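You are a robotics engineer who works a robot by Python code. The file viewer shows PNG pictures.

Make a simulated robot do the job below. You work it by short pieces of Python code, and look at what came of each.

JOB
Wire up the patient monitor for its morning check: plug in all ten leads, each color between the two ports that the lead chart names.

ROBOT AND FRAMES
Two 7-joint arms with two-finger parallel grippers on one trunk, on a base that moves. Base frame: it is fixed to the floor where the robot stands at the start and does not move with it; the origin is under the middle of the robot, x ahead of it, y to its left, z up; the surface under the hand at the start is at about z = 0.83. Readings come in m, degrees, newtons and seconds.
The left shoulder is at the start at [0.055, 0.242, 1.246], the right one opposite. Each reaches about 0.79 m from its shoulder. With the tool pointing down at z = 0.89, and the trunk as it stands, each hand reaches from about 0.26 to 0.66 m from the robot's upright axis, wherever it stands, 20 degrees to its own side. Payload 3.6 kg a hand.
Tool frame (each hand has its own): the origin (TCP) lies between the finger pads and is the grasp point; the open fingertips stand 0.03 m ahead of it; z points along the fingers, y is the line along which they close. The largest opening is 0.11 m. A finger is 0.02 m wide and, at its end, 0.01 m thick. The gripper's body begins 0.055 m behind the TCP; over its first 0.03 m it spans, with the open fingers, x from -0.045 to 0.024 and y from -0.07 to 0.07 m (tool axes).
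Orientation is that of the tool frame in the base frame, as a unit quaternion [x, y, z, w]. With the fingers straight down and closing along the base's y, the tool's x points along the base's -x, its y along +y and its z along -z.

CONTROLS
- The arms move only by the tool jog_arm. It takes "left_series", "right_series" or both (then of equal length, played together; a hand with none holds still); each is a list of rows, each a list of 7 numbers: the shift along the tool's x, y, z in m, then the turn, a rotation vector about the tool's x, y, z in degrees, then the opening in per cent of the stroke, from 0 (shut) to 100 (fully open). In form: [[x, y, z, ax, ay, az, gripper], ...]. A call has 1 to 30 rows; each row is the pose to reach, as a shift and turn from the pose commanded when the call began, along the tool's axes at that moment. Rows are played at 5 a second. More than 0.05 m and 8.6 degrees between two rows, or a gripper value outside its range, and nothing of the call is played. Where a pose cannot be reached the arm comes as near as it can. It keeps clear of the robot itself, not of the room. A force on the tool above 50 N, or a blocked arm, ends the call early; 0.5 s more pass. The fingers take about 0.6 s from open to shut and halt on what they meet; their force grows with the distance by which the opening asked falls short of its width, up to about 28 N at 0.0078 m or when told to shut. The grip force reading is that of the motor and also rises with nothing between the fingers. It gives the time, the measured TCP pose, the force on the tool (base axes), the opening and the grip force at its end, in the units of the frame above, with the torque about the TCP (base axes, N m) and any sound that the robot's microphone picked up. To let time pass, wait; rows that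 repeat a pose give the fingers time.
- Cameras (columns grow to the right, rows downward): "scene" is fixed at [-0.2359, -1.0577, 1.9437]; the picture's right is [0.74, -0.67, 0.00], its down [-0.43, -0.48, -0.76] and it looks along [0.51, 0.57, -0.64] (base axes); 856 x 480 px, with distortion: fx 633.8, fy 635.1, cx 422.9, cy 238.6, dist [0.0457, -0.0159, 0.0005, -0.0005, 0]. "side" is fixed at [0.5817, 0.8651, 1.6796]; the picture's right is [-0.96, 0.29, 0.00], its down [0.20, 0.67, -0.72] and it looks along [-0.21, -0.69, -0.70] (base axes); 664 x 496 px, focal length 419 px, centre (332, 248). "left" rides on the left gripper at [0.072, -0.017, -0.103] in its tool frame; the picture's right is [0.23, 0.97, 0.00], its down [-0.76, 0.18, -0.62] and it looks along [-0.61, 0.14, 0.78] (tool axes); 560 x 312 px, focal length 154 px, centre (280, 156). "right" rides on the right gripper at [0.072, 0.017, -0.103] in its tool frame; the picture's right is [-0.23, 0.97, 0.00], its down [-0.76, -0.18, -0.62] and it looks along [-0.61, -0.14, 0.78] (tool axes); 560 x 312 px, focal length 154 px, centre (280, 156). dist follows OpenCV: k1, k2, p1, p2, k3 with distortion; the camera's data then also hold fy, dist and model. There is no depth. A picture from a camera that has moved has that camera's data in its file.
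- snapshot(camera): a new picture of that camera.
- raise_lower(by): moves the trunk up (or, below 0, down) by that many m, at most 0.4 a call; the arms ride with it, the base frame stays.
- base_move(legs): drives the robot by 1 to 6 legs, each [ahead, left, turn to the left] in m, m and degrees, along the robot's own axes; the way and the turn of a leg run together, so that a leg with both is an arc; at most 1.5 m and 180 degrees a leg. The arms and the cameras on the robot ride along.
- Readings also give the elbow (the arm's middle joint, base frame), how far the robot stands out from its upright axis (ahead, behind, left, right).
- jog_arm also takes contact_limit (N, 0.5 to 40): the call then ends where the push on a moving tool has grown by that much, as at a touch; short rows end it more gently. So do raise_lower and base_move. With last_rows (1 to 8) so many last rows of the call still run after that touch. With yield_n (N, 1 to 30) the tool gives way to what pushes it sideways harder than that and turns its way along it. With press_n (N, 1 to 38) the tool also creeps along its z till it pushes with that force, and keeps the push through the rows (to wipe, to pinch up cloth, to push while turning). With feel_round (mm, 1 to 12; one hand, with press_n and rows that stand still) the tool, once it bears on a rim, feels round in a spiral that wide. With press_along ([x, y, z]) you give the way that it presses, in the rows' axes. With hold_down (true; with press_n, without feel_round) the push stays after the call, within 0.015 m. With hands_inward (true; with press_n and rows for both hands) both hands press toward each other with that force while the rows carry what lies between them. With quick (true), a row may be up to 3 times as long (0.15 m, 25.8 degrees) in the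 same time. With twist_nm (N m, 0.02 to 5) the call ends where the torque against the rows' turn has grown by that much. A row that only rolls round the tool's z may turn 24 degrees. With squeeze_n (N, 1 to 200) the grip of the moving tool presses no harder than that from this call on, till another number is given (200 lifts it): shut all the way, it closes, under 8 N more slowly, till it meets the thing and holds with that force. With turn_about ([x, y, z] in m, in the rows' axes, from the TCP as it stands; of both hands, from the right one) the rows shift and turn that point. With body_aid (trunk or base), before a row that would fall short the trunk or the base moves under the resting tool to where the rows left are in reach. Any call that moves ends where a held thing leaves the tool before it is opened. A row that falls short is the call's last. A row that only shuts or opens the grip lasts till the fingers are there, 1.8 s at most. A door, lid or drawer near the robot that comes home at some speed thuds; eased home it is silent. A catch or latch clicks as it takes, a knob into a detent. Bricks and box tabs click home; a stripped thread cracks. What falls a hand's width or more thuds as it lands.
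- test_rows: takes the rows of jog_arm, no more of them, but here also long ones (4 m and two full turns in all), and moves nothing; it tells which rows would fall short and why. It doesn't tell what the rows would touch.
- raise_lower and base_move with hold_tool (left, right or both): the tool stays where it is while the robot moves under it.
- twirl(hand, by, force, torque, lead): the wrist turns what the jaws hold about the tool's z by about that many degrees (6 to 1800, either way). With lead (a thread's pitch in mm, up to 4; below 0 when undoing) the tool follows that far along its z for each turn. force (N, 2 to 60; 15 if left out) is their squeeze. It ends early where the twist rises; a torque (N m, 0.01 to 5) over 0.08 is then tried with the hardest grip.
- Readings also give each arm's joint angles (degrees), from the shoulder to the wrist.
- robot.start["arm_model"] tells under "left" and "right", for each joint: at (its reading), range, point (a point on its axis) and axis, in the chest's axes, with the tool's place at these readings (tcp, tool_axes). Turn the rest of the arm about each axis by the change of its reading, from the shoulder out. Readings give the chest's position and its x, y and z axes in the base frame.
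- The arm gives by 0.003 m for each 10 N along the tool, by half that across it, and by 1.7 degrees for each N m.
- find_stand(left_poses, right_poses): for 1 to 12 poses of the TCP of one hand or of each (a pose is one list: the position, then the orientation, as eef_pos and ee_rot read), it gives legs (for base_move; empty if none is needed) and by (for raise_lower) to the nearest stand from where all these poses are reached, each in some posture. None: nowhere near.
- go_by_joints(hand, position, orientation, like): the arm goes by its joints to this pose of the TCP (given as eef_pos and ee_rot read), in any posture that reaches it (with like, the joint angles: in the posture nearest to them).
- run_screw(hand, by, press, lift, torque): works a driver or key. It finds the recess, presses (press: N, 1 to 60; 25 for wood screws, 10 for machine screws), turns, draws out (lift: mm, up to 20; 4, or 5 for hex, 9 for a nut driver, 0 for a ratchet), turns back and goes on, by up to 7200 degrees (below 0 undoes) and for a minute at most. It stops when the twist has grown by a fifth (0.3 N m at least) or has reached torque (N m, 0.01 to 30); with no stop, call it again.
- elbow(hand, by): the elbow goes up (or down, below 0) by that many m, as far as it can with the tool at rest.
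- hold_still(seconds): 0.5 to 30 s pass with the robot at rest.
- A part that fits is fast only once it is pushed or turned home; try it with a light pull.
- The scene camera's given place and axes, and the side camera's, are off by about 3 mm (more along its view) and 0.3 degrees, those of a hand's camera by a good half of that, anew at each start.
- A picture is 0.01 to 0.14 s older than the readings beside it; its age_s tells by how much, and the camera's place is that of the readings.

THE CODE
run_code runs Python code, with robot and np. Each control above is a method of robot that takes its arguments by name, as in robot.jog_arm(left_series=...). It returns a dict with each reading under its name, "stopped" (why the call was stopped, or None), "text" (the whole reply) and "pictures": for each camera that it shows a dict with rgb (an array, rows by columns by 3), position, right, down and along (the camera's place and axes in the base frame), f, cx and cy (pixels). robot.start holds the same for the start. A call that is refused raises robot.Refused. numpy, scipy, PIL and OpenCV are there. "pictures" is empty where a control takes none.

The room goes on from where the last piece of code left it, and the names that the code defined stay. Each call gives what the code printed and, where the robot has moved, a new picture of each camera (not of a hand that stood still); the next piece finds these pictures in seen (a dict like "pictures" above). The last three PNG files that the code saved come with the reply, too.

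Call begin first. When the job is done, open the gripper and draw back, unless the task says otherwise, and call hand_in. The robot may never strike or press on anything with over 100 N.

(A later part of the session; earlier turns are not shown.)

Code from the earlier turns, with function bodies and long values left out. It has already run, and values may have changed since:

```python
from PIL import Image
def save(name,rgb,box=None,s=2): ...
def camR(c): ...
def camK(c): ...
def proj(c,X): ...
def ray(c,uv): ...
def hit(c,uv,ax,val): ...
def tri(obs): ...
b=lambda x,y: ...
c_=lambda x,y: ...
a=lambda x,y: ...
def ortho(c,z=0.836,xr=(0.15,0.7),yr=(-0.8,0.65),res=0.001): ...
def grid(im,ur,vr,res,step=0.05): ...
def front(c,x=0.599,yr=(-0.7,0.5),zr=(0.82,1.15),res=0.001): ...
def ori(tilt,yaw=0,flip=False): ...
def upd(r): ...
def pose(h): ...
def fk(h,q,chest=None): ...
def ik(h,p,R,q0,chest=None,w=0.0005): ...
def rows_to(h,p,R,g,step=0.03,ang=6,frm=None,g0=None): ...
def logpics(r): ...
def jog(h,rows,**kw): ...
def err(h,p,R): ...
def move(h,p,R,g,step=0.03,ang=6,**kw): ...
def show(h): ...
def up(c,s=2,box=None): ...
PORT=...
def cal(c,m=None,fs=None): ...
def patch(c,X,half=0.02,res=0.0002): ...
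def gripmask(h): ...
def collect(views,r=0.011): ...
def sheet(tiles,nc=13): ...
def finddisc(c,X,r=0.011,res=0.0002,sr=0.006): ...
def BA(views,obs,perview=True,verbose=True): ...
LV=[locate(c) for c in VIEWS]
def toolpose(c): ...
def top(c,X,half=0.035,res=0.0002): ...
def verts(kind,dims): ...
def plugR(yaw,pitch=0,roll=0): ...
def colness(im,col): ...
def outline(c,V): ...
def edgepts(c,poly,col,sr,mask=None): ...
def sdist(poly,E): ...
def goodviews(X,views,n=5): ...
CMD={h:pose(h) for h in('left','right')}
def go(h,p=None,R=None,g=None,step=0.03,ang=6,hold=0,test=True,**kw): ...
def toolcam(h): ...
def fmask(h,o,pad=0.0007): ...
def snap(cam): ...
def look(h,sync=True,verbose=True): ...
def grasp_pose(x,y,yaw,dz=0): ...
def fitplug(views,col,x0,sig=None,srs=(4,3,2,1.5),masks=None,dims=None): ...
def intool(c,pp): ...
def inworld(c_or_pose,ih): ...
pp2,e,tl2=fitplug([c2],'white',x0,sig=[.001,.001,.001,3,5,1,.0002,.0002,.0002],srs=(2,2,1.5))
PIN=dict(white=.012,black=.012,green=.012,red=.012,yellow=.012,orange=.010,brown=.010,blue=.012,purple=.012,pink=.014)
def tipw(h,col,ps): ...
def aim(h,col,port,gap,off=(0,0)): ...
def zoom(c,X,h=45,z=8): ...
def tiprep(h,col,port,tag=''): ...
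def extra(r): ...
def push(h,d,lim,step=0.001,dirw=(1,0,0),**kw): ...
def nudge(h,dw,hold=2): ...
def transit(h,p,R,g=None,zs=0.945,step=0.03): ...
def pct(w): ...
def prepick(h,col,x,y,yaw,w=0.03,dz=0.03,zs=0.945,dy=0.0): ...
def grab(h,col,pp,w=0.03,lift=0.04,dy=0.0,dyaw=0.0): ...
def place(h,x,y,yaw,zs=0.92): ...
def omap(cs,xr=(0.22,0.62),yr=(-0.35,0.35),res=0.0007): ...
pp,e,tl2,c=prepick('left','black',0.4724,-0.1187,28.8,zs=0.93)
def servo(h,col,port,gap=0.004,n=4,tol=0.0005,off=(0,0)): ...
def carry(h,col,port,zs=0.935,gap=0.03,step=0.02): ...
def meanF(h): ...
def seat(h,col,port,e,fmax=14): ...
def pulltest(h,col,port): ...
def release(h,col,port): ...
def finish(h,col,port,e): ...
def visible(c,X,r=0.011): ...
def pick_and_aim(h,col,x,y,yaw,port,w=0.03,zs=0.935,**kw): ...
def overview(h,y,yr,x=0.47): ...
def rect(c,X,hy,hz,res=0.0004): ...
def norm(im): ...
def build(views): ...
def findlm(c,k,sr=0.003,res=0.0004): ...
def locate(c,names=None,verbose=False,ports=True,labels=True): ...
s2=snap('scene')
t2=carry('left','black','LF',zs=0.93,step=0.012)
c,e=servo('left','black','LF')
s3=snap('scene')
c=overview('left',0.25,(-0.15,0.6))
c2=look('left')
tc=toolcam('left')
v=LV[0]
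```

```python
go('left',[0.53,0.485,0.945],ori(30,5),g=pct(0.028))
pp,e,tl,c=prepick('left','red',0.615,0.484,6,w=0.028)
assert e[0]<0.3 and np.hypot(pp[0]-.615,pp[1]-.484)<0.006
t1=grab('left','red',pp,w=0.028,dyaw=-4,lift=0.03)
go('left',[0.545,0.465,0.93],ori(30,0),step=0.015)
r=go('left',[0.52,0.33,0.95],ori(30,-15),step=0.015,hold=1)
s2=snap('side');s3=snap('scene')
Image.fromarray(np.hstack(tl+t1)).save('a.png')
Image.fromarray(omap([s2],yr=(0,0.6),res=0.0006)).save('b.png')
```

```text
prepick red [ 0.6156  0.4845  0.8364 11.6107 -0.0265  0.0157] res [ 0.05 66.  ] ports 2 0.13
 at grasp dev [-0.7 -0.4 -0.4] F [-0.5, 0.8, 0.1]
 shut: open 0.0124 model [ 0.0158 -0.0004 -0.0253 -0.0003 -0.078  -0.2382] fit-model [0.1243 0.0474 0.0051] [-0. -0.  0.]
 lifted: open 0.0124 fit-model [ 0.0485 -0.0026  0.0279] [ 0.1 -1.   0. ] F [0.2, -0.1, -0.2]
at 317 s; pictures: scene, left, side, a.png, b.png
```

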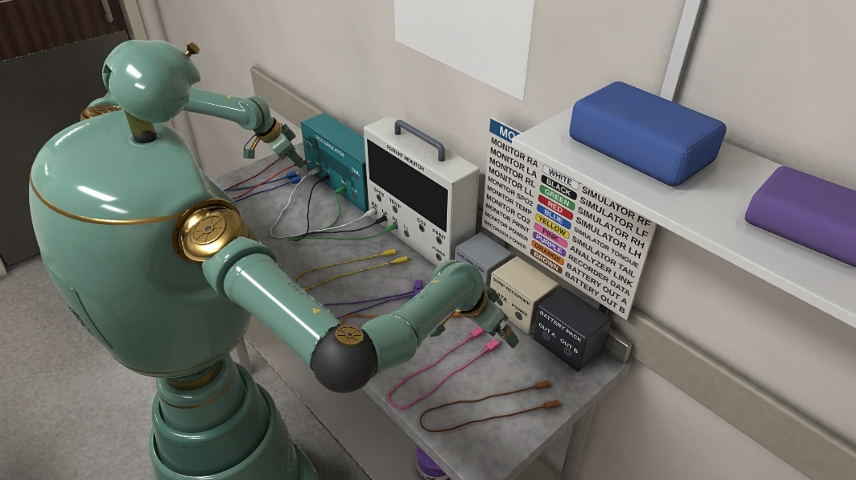

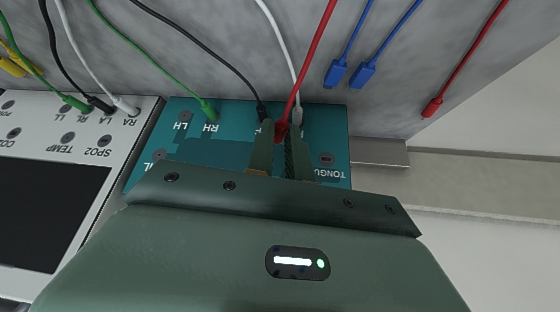

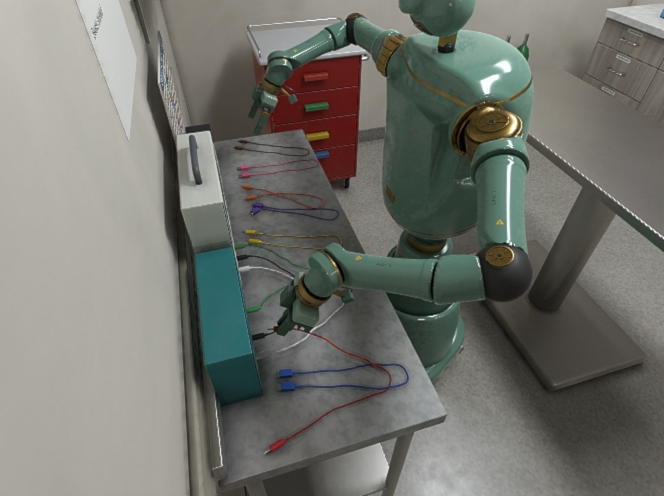

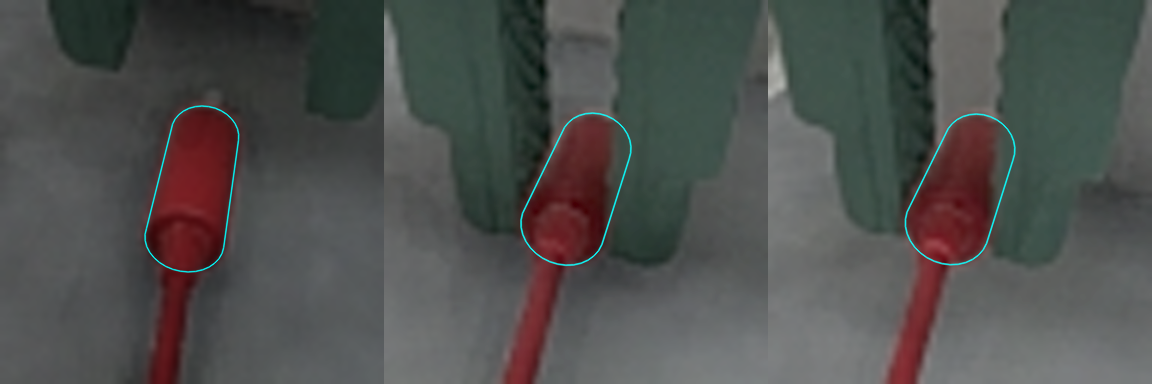

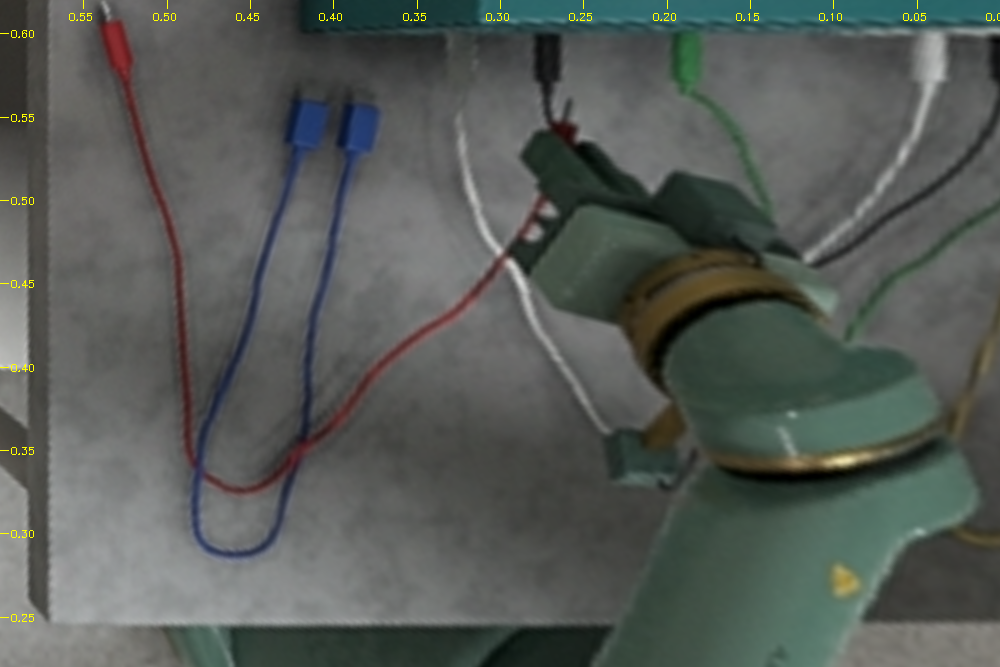

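```python
t2=carry('left','red','LH',zs=0.94,step=0.012); print(meanF('left')); c,e=servo('left','red','LH')
s2=snap('side')
Image.fromarray(np.hstack(t2+[zoom(c,PORT['LH'],48,4)])).save('a.png')
Image.fromarray(omap([s2],yr=(0,0.6),res=0.0006)).save('b.png')
```

```text
carried F [-0.2, 0.1, -0.7] open 0.0124
 in hand fit-model [-0.1057  0.052  -0.1136] [-0.1  0.2  0. ]
[ 0.8 -0.3 -0.4]
 servo tip [-3.78  0.38  0.48] rot [-0.06  0.    0.2 ] 10 0.2 rd [ 0.6  0.6 -1.8]
 servo tip [-4.07 -0.87 -0.26] rot [-0.08  0.06 -0.32] 10 0.28 rd [ 0.7 -0.3 -0. ]
 servo tip [-4.36 -0.18  0.26] rot [-0.05 -0.   -0.33] 11 0.17 rd [ 0.2 -0.2  0.1]
at 325 s; pictures: scene, left, side, a.png, b.png
```

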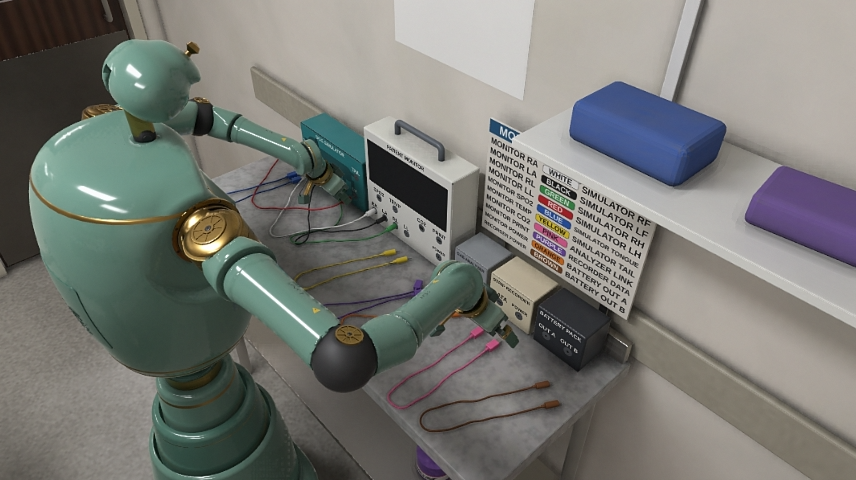

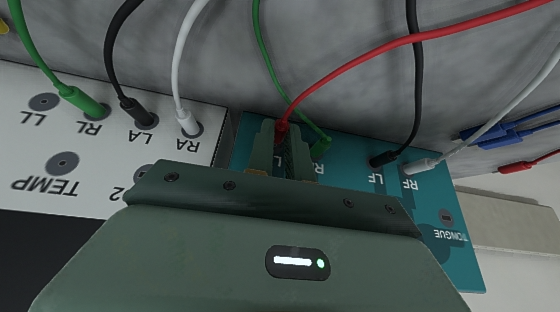

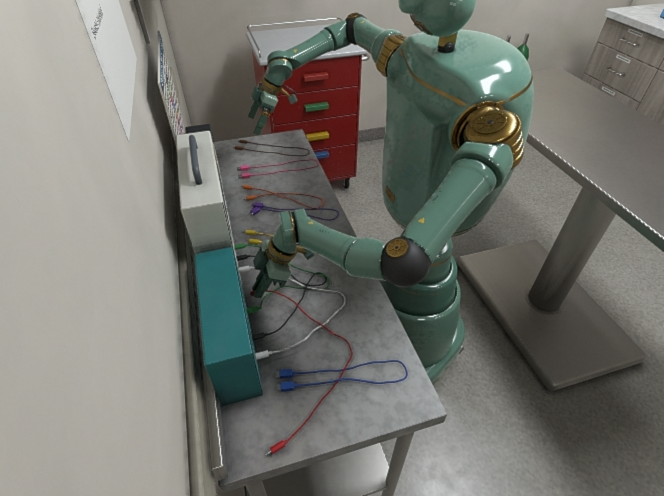

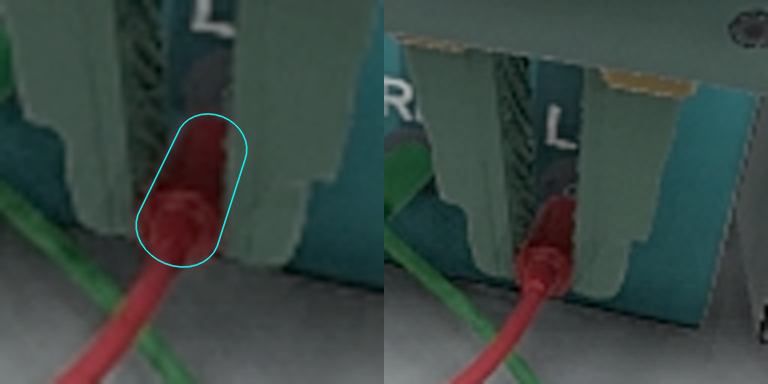

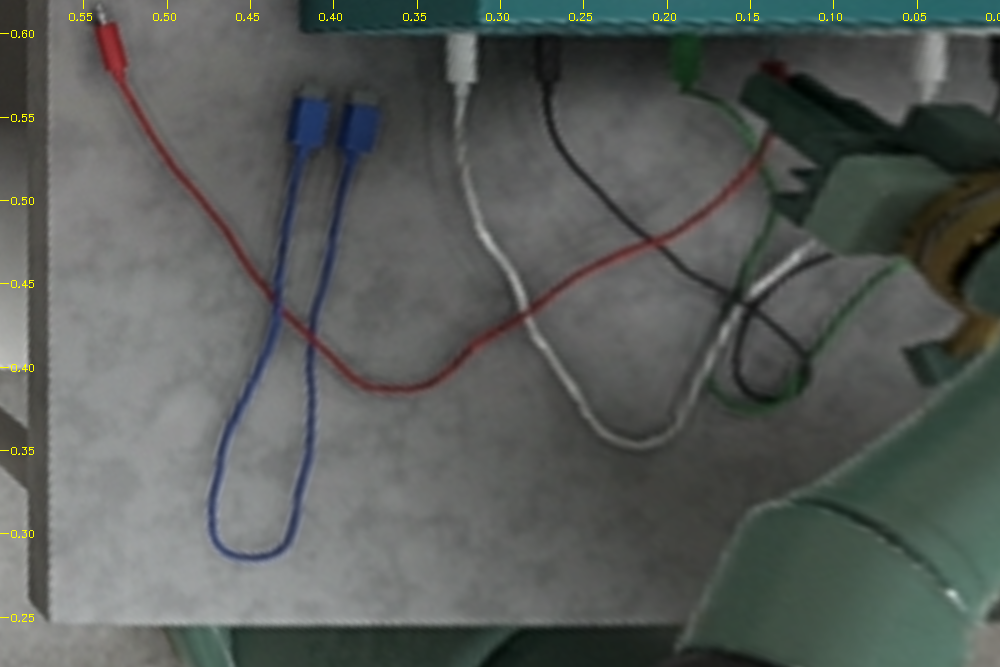

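```python
c=finish('left','red','LH',e)
assert c is not None
pp,e,tl,c=prepick('left','yellow',0.541,-0.063,-22)
Image.fromarray(np.hstack(tl)).save('a.png')
assert e[0]<0.3 and np.hypot(pp[0]-.541,pp[1]+.063)<0.008
Image.fromarray(up(c,3,(100,0,460,200))).save('b.png')
```

```text
push [] F [-2.8, 1.9, 1.7]
 in tip [ 2.69 -0.39  0.51] rot [ 0.08  0.19 -0.22] F [-2.8, 1.9, 1.7] open 0.0124 9
 F [-3.6  2.6  1.8]
push ['heard: snap', "stopped in row 20 (left hand): the force on the tool changed by as much as was asked; the commanded pose now lies on the row's line, as far along as the tool got"] F [-2.0, 0.4, 0.0]
 seat tip [12.76 -0.51  0.26] rot [-0.26  0.18 -0.36] F [-1.6, -0.3, -2.4] open 0.0124 9
 meanF [-1.6 -0.3 -2.4]
heard snap: True depth short by -0.76
 before pull tip [12.76 -0.5   0.26] rot [-0.26  0.18 -0.35] F [-2.8, -1.2, -2.1] open 0.0124 9
 pulled tip [12.78 -0.51  0.28] rot [-0.32 -0.05 -0.47] F [2.6, -3.0, -2.8] open 0.0124 9
 pull F [ 2.6 -3.  -2.8] moved 0.02
 relaxed [0.8, -2.2, 0.0]
prepick yellow [  0.5406  -0.0637   0.8364 -24.8368  -0.0288   0.0172] res [ 0.08 67.  ] ports 13 1.34
at 343 s; pictures: scene, left, side, a.png, b.png
```

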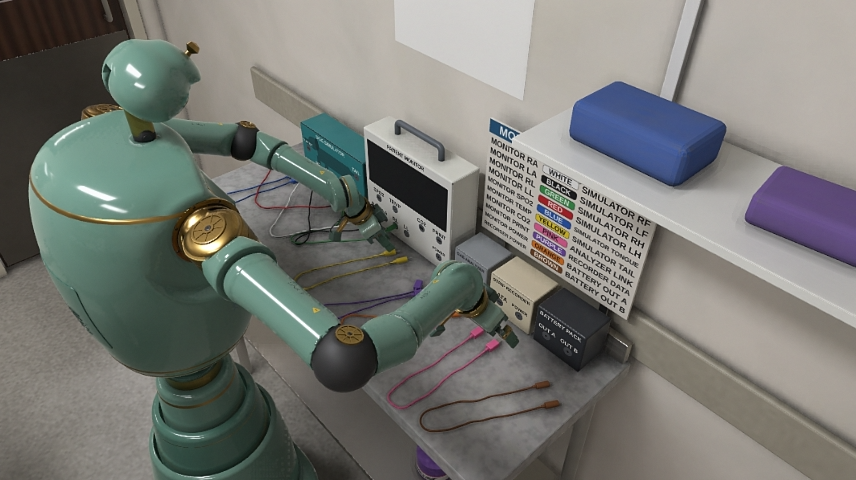

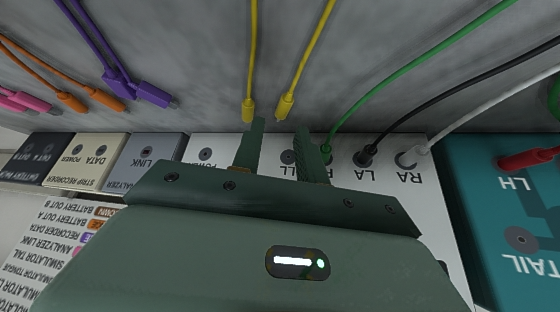

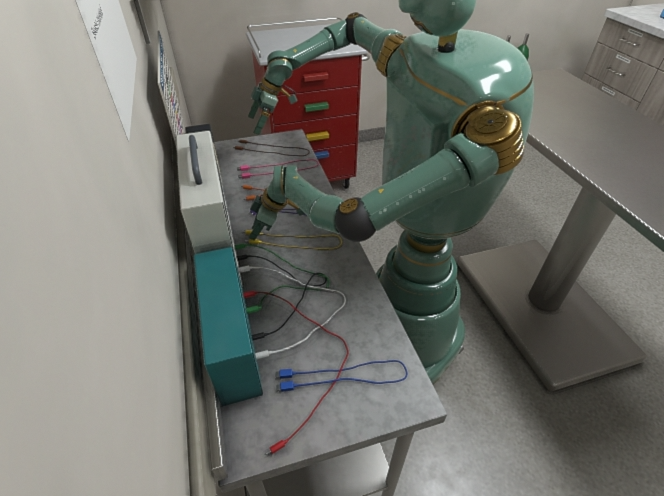

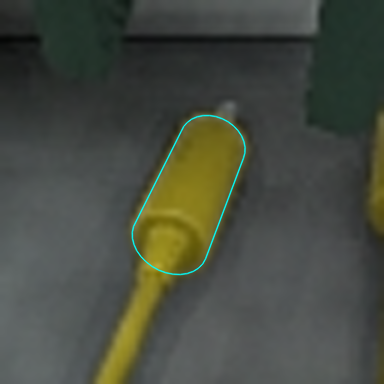

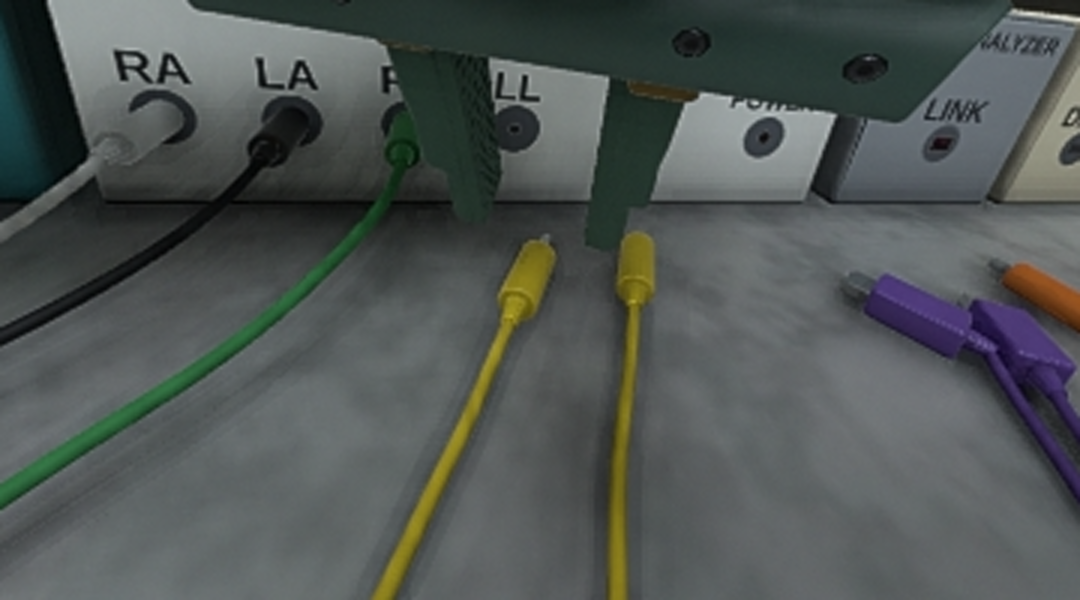

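```python
t1=grab('left','yellow',pp,w=0.026)
go('left',[0.52,-0.04,0.965],ori(30,-10),step=0.02)
t2=carry('left','yellow','TAIL',zs=0.97,step=0.015); c,e=servo('left','yellow','TAIL')
Image.fromarray(np.hstack(t1+t2+[zoom(c,PORT['TAIL'],48,4)])).save('a.png')
```

```text
at grasp dev [ 1.5  1.2 -0.8] F [0.3, 0.5, 1.4]
 shut: open 0.0118 model [ 0.0143 -0.0004 -0.0264  0.0002  0.052  -0.248 ] fit-model [0.2642 0.1293 0.0154] [0.1 0.1 0. ]
 lifted: open 0.0118 fit-model [ 0.0096  0.0533 -0.0647] [-0.1  0.1 -0. ] F [0.0, -0.7, 0.4]
 carried F [-0.4, -0.1, 0.5] open 0.0118
 in hand fit-model [ 0.0378 -0.0097  0.1478] [ 0.1  1.8 -0. ]
 servo tip [-4.33 -0.35  0.14] rot [-0.26 -0.33 -0.31] 15 0.51 rd [-0.3 -0.1  0. ]
at 354 s; pictures: scene, left, side, a.png
```

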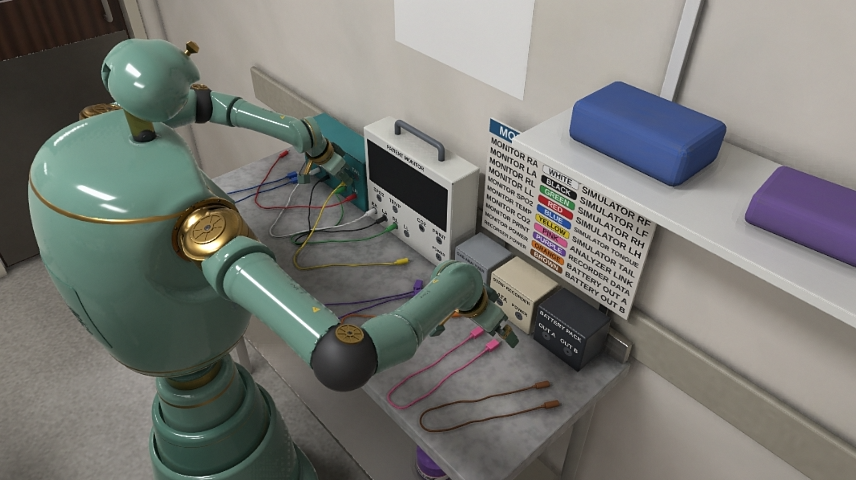

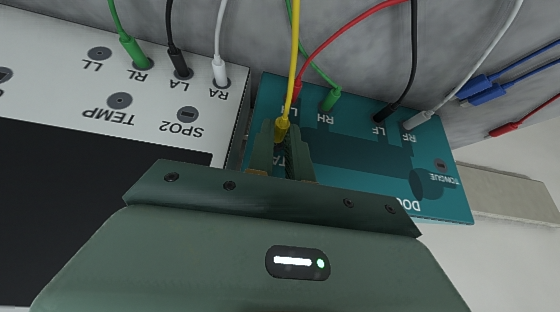

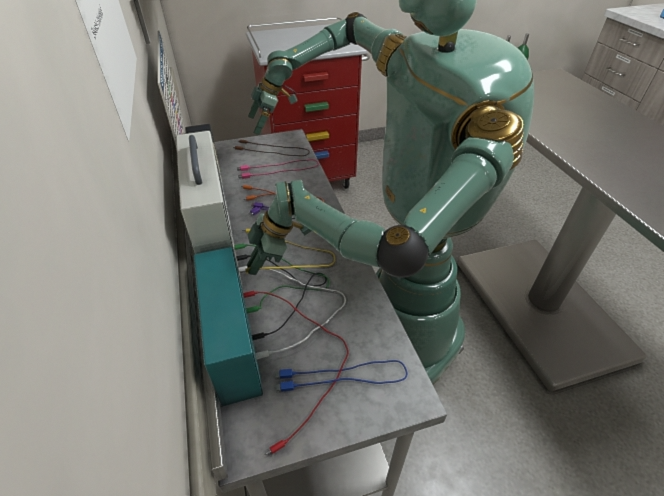

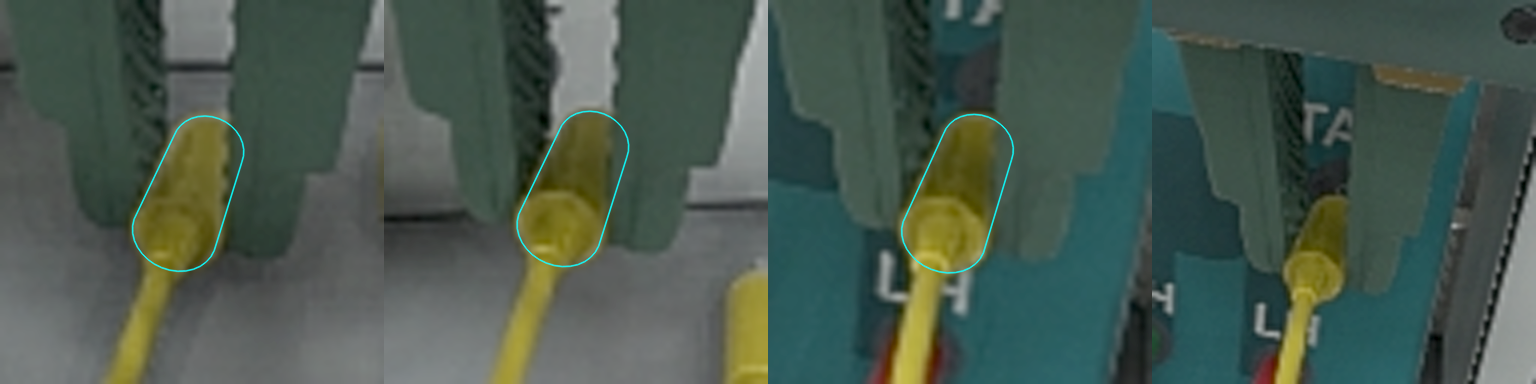

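```python
c=finish('left','yellow','TAIL',e)
assert c is not None
go('left',[0.52,0.0,1.01]); c=look('left',verbose=False)
pp,e,tl=fitplug([c],'yellow',[0.548,-0.108,.8364,-20,0,0],srs=(6,4,3,2,1.5));print(pp,e)
e=pick_and_aim('left','yellow',pp[0],pp[1],pp[3],'TEMP',zs=0.955)
```

```text
push [] F [-3.9, 0.0, 0.9]
 in tip [ 3.57 -0.34 -0.66] rot [-0.32 -0.18 -0.28] F [-3.9, 0.0, 0.9] open 0.0118 15
 F [-4.1  0.3  1. ]
push ['heard: snap'] F [-10.5, 2.7, -0.7]
 seat tip [13.15 -0.37 -0.66] rot [-0.19  0.53 -0.04] F [-9.5, 1.1, -0.6] open 0.0118 15
 meanF [-9.5  1.1 -0.6]
heard snap: True depth short by -1.15
 before pull tip [13.15 -0.37 -0.65] rot [-0.19  0.53 -0.04] F [-10.3, 4.3, -1.4] open 0.0118 15
 pulled tip [13.17 -0.35 -0.37] rot [-0.23 -0.12 -0.1 ] F [2.3, 1.5, -0.5] open 0.0118 15
 pull F [ 2.3  1.5 -0.5] moved 0.01
 relaxed [-2.0, 0.9, -1.7]
[  0.5425  -0.1119   0.8364 -23.3933  -0.0176   0.0239   0.0275   0.0128   0.0128] (np.float64(0.05284295584447071), 68)
prepick yellow [  0.5426  -0.1118   0.8364 -23.4081  -0.0429  -0.0253] res [ 0.09 69.  ] ports 11 0.21
 at grasp dev [ 0.   0.5 -0.3] F [0.3, 0.6, -0.3]
 shut: open 0.012 model [ 0.0148 -0.0004 -0.0255  0.0003  0.23   -0.0769] fit-model [0.3925 0.1114 0.0233] [0. 0. 0.]
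 lifted: open 0.012 fit-model [0.1265 0.061  0.0894] [-0.1 -0.3  0. ] F [-0.5, 0.3, -0.1]
 carried F [-0.6, 0.0, -0.4] open 0.012
 in hand fit-model [0.0871 0.0539 0.2397] [-0.1  1.1 -0. ]
 servo tip [-3.62  0.04  0.19] rot [ 0.19 -0.24 -0.04] 19 0.63 rd [ 0.   0.1 -0.9]
at 381 s; pictures: scene, left, side, a.png
```

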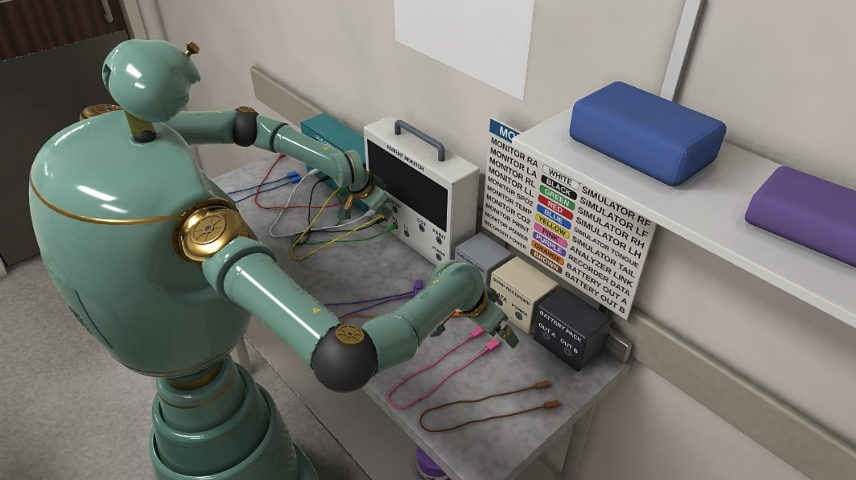

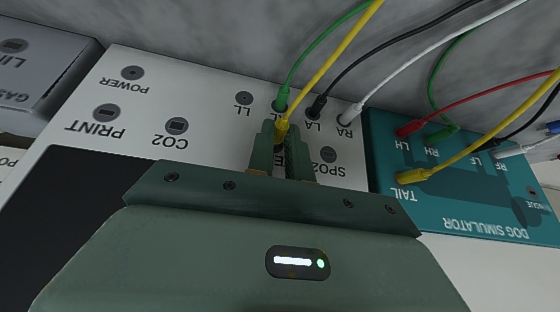

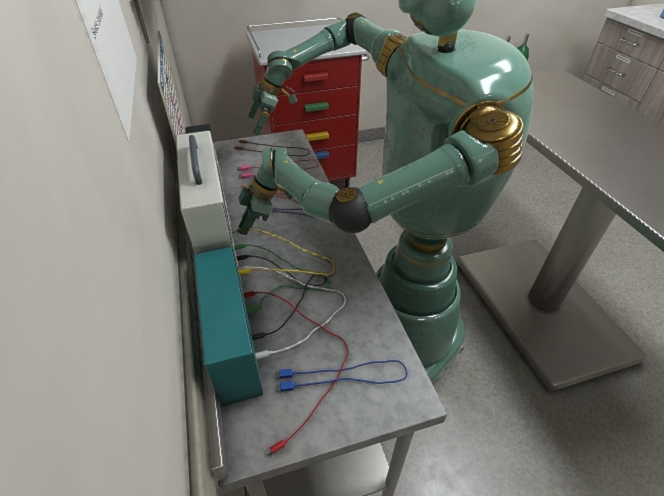

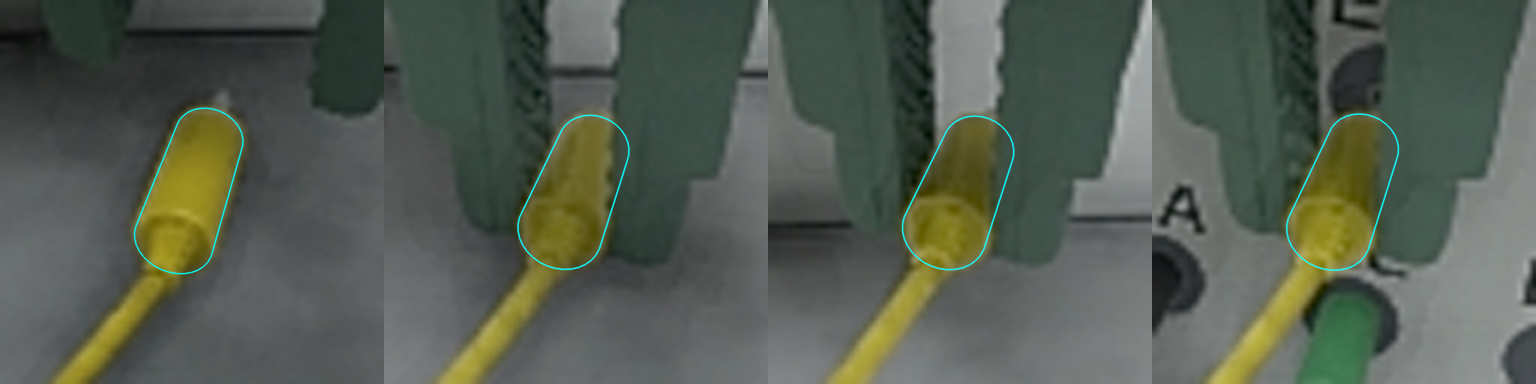

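```python
c=finish('left','yellow','TEMP',e)
assert c is not None
go('left',[0.50,0.0,1.02]); go('left',[0.50,0.15,1.02],hold=1); c=look('left')
print(dict(zip(c['used'],c['res'].reshape(-1,2).round(2).tolist())))
go('left',[0.50,0.40,1.0])
pp,e,tl,c=prepick('left','blue',0.545,0.415,-8,w=0.026)
pp2,e2,tl2=fitplug([c],'blue',[0.542,0.383,.8364,-10,0,0],srs=(4,3,2,1.5));print(pp2,e2)
Image.fromarray(np.hstack(tl+tl2)).save('a.png')
```

```text
push [] F [-2.3, 0.8, -1.7]
 in tip [ 2.02  0.11 -0.04] rot [ 0.19  0.   -0.05] F [-2.3, 0.8, -1.7] open 0.012 19
NOT IN
Traceback (most recent call last):
  File "code45", line 3, in <module>
    assert c is not None
           ^^^^^^^^^^^^^
AssertionError
at 383 s; pictures: scene, left, side
```

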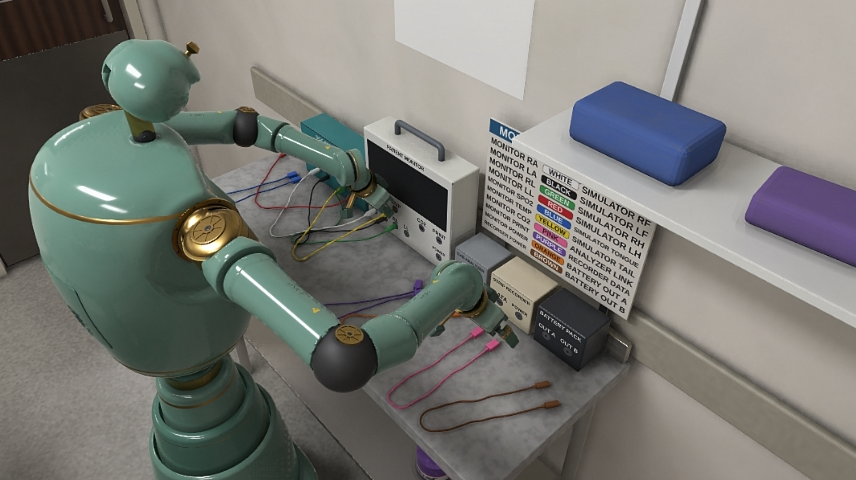

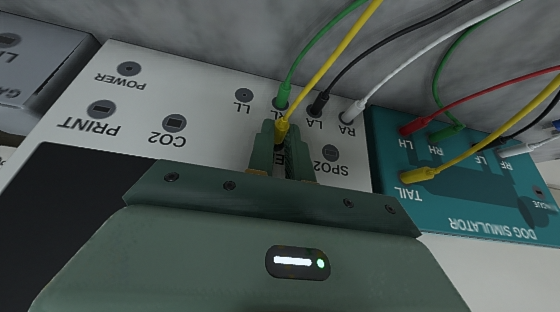

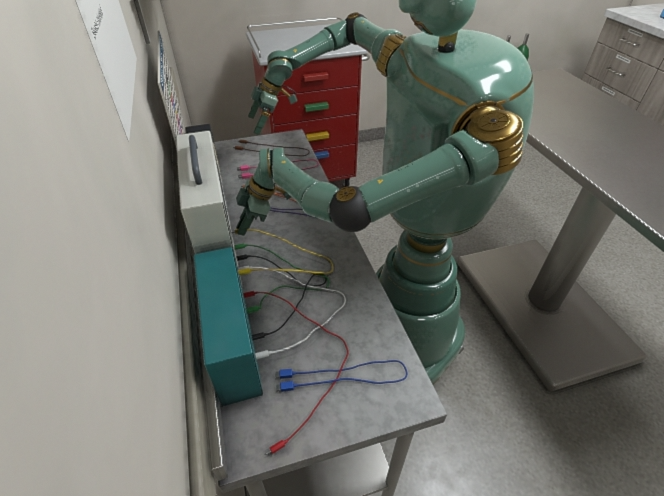

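```python
def seat(h,col,port,e,fmax=14):
    d=PIN[col]; heard=[]
    r=push(h,max(0.0065-e[0],0.002),6); heard+=extra(r); c,e=tiprep(h,col,port,' in')
    if e[0]<0.003: print('NOT IN'); return False
    F=meanF(h); print(' F',F)
    lat=np.clip(np.array([0,F[1],F[2]])/5000,-0.0007,0.0007)
    if np.abs(lat).max()>0.0004: nudge(h,lat,1)
    for i in range(3):
        r=push(h,max(d-e[0],0)+(0.0035 if i==0 else 0.002),fmax,step=0.0007); heard+=extra(r); F=meanF(h); c,e=tiprep(h,col,port,' seat')
        if any('snap' in s or 'click' in s for s in heard) and e[0]>d-0.001: break
        if F[0]<-fmax: break
    ok=any('snap' in s or 'click' in s for s in heard)
    print('heard snap:',ok,'depth short by',round((d-e[0])*1000,2))
    return ok and e[0]>d-0.0015
c,e=tiprep('left','yellow','TEMP')
c=finish('left','yellow','TEMP',e)
assert c is not None
go('left',[0.50,0.0,1.02]); go('left',[0.50,0.15,1.02],hold=1); c=look('left')
print(dict(zip(c['used'],c['res'].reshape(-1,2).round(2).tolist())))
go('left',[0.50,0.40,1.0])
pp,e,tl,c=prepick('left','blue',0.545,0.415,-8,w=0.026)
pp2,e2,tl2=fitplug([c],'blue',[0.542,0.383,.8364,-10,0,0],srs=(4,3,2,1.5));print(pp2,e2)
Image.fromarray(np.hstack(tl+tl2)).save('a.png')
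```

```text
tip [ 2.02  0.11 -0.04] rot [ 0.19  0.   -0.05] F [-2.3, 0.8, -1.7] open 0.012 19
push [] F [-5.8, 0.4, -0.8]
 in tip [ 6.07  0.09 -0.05] rot [0.21 0.09 0.13] F [-5.8, 0.4, -0.8] open 0.012 18
 F [-5.5  1.6 -1.7]
push ['heard: snap'] F [-13.0, 3.4, -2.1]
 seat tip [12.11  0.06 -0.06] rot [0.3  0.49 0.12] F [-13.0, 4.1, -2.5] open 0.012 19
heard snap: True depth short by -0.11
 before pull tip [12.12  0.06 -0.08] rot [0.31 0.49 0.12] F [-13.0, 4.9, -1.7] open 0.012 19
 pulled tip [12.14  0.06  0.05] rot [ 0.17 -0.37 -0.02] F [2.2, 0.1, -0.7] open 0.012 18
 pull F [ 2.2  0.1 -0.7] moved 0.02
 relaxed [1.7, -1.0, -1.2]
loc ['TONGUE', 'LL', 'SPO2', 'CO2', 'PRINT', 'POWER', 'tongue_', 'rf_', 'lf_', 'rh_', 'lh_', 'ra_', 'la_', 'rl_', 'll_', 'spo2_', 'temp_', 'co2_', 'power_', 'dog_'] 0.3 [0.03 1.52 1.13] [0.05 0.06 0.15]
 true-cmd [0.3 0.1 0. ] [-0.03  0.13 -0.09]
{'TONGUE': [0.01, 0.03], 'LL': [0.06, 0.06], 'SPO2': [-0.02, -0.01], 'CO2': [0.03, -0.02], 'PRINT': [-0.02, 0.02], 'POWER': [-0.03, 0.05], 'tongue_': [-0.24, 0.01], 'rf_': [-0.02, 0.04], 'lf_': [0.01, -0.01], 'rh_': [0.18, -0.15], 'lh_': [0.15, -0.3], 'ra_': [-0.06, 0.07], 'la_': [-0.02, 0.02], 'rl_': [0.01, 0.01], 'll_': [0.17, -0.02], 'spo2_': [-0.05, -0.03], 'temp_': [0.07, 0.01], 'co2_': [-0.02, -0.02], 'power_': [-0.26, 0.09], 'dog_': [-0.02, -0.04]}
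prepick blue [ 0.5456  0.4129  0.8364 -8.7349 -0.0187 -0.6716] res [ 0.11 78.  ] ports 2 0.14
[  0.5416   0.3828   0.8364 -10.3354  -0.032    0.9166   0.0269   0.0157   0.0116] (np.float64(0.12900947180321115), 79)
at 402 s; pictures: scene, left, side, a.png
```

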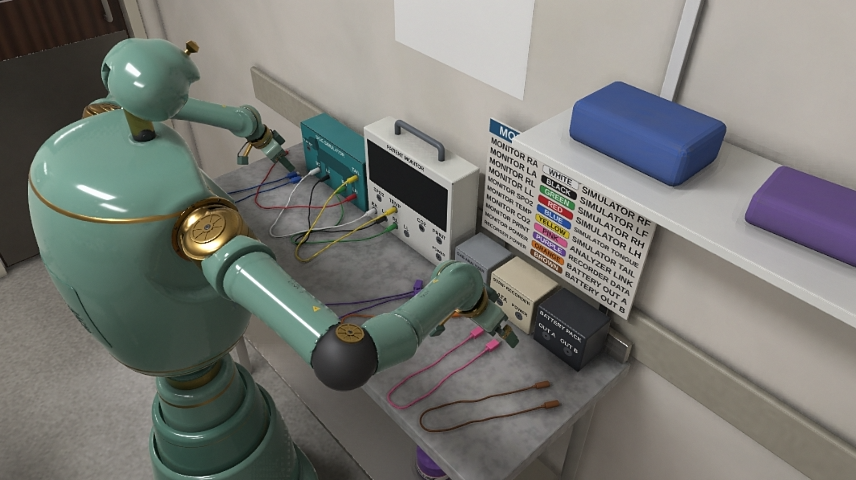

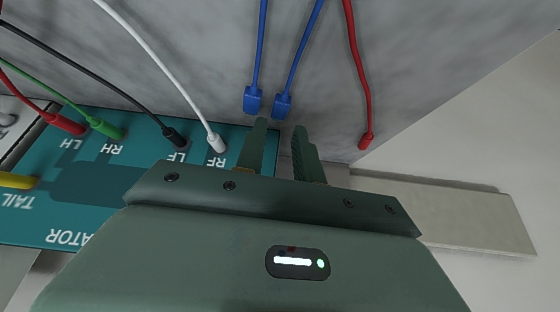

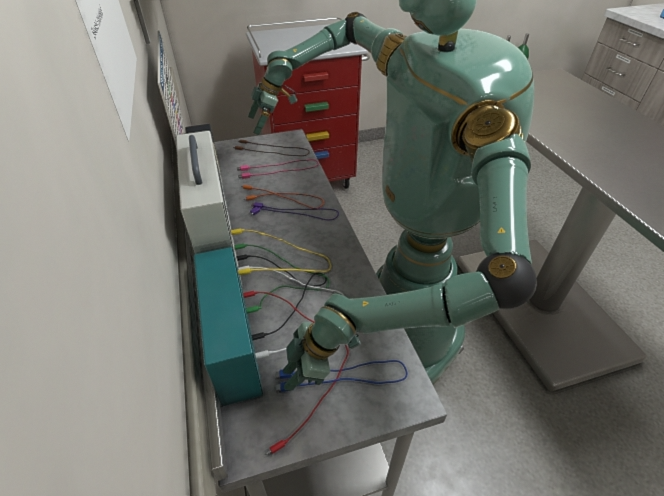

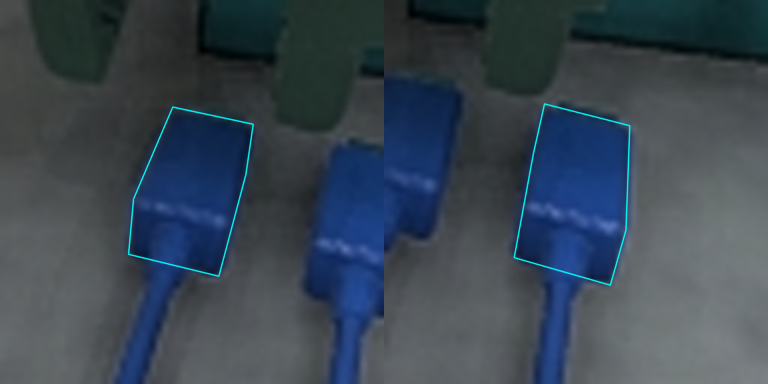

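```python
t1=grab('left','blue',pp,w=0.026,dy=0.0028,lift=0.03)
go('left',[0.50,0.47,0.905],ori(30,10),step=0.012)
c=place('left',0.495,0.522,18,zs=0.90)
go('left',[0.48,0.50,0.97],ori(15),hold=1); c=look('left',verbose=False)
Image.fromarray(np.hstack(t1)).save('a.png')
Image.fromarray(omap([c,snap('side')],yr=(0,0.6),res=0.0006)).save('b.png')
```

```text
at grasp dev [ 1.2 -0.4  0.4] F [-0.2, -0.2, 0.3]
 shut: open 0.0161 model [ 0.0141 -0.0004 -0.0265  0.0003 -0.0804  0.1827] fit-model [-0.0002 -0.1148  0.0135] [ 0.   0.  -0.2]
 lifted: open 0.0161 fit-model [-0.1096 -0.0123  0.216 ] [-0.1 -0.2 -0. ] F [-1.1, -0.4, 0.4]
at 416 s; pictures: scene, left, side, a.png, b.png
```

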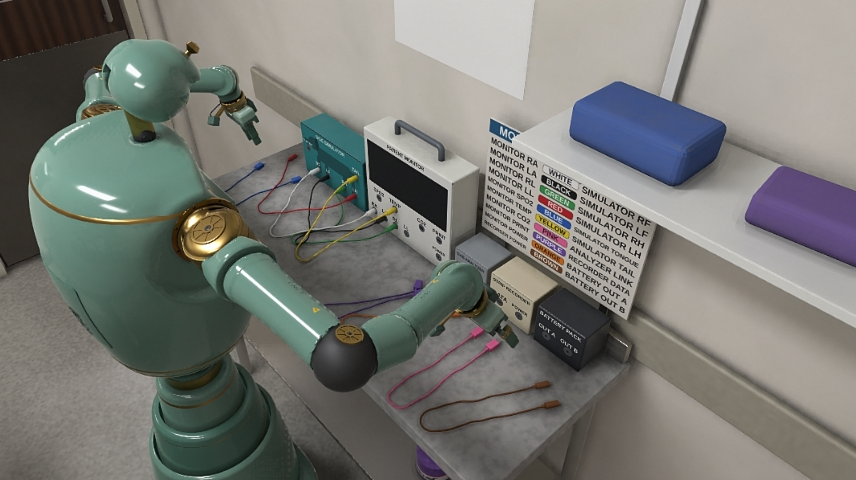

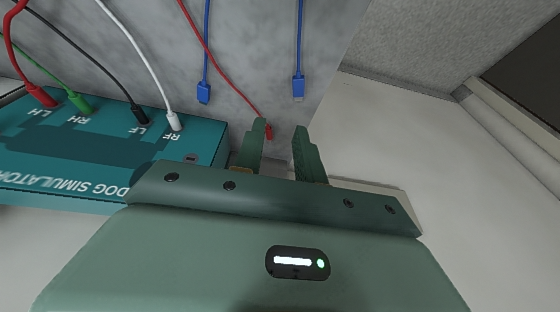

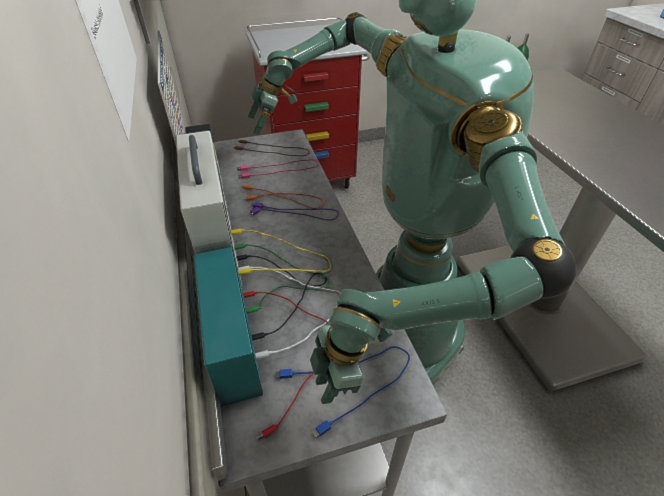

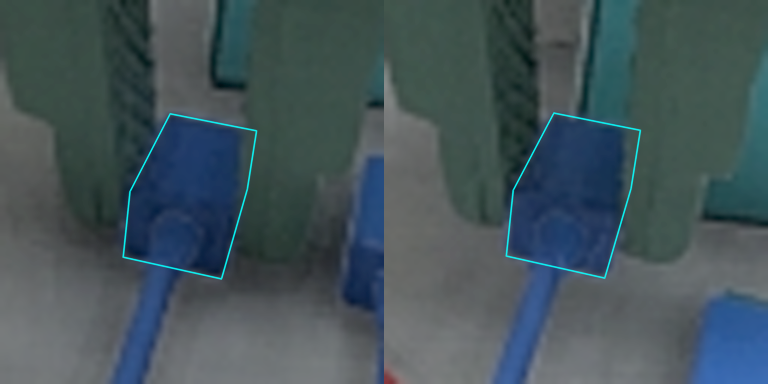

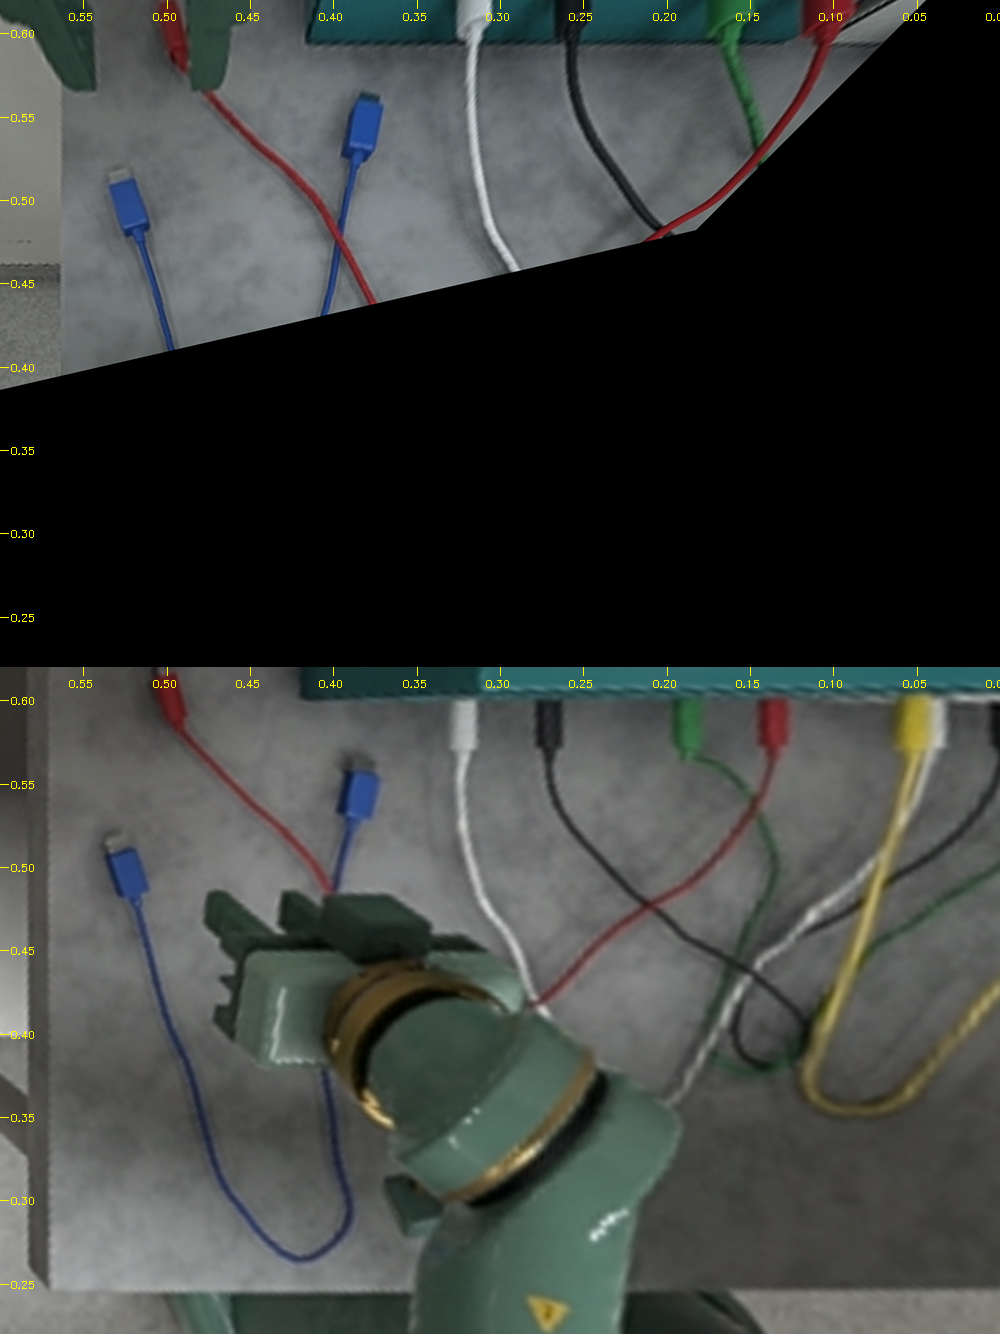

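```python
go('left',[0.54,0.49,0.945],ori(30,15),g=pct(0.03))
pp,e,tl,c=prepick('left','red',0.603,0.496,20)
Image.fromarray(np.hstack(tl)).save('a.png')
assert e[0]<0.3 and np.hypot(pp[0]-.603,pp[1]-.496)<0.008 and pp[3]<32
t1=grab('left','red',pp,lift=0.03)
go('left',[0.54,0.46,0.94],ori(30,15),step=0.015)
go('left',[0.45,0.28,1.01],ori(30,0),step=0.015)
go('left',[0.42,0.08,1.01],ori(30,-15),step=0.015)
r=go('left',[0.44,-0.07,0.96],ori(30,-10),step=0.015,hold=1);print(meanF('left'))
s2=snap('side');s3=snap('scene')
Image.fromarray(np.hstack(tl+t1)).save('a.png')
Image.fromarray(np.hstack([zoom(s2,np.array([0.43,0.1,0.86]),90,4),zoom(s3,np.array([0.43,0.1,0.86]),90,4)])).save('b.png')
```

```text
prepick red [ 0.6016  0.4957  0.8364 15.2811 -0.0362  0.0263] res [ 0.09 66.  ] ports 1 0.01
 at grasp dev [ 1.2 -1.   1.6] F [-0.4, 0.0, 0.2]
 shut: open 0.0124 model [ 0.0135 -0.0004 -0.0255  0.      0.1071 -0.0157] fit-model [ 0.1636 -0.0165  0.0094] [0.1 0.  0. ]
 lifted: open 0.0124 fit-model [ 0.075  -0.0013  0.0924] [-0.  -0.4 -0. ] F [0.6, 0.4, 0.6]
[-0.5  0.8  0.4]
at 437 s; pictures: scene, left, side, a.png, b.png
```

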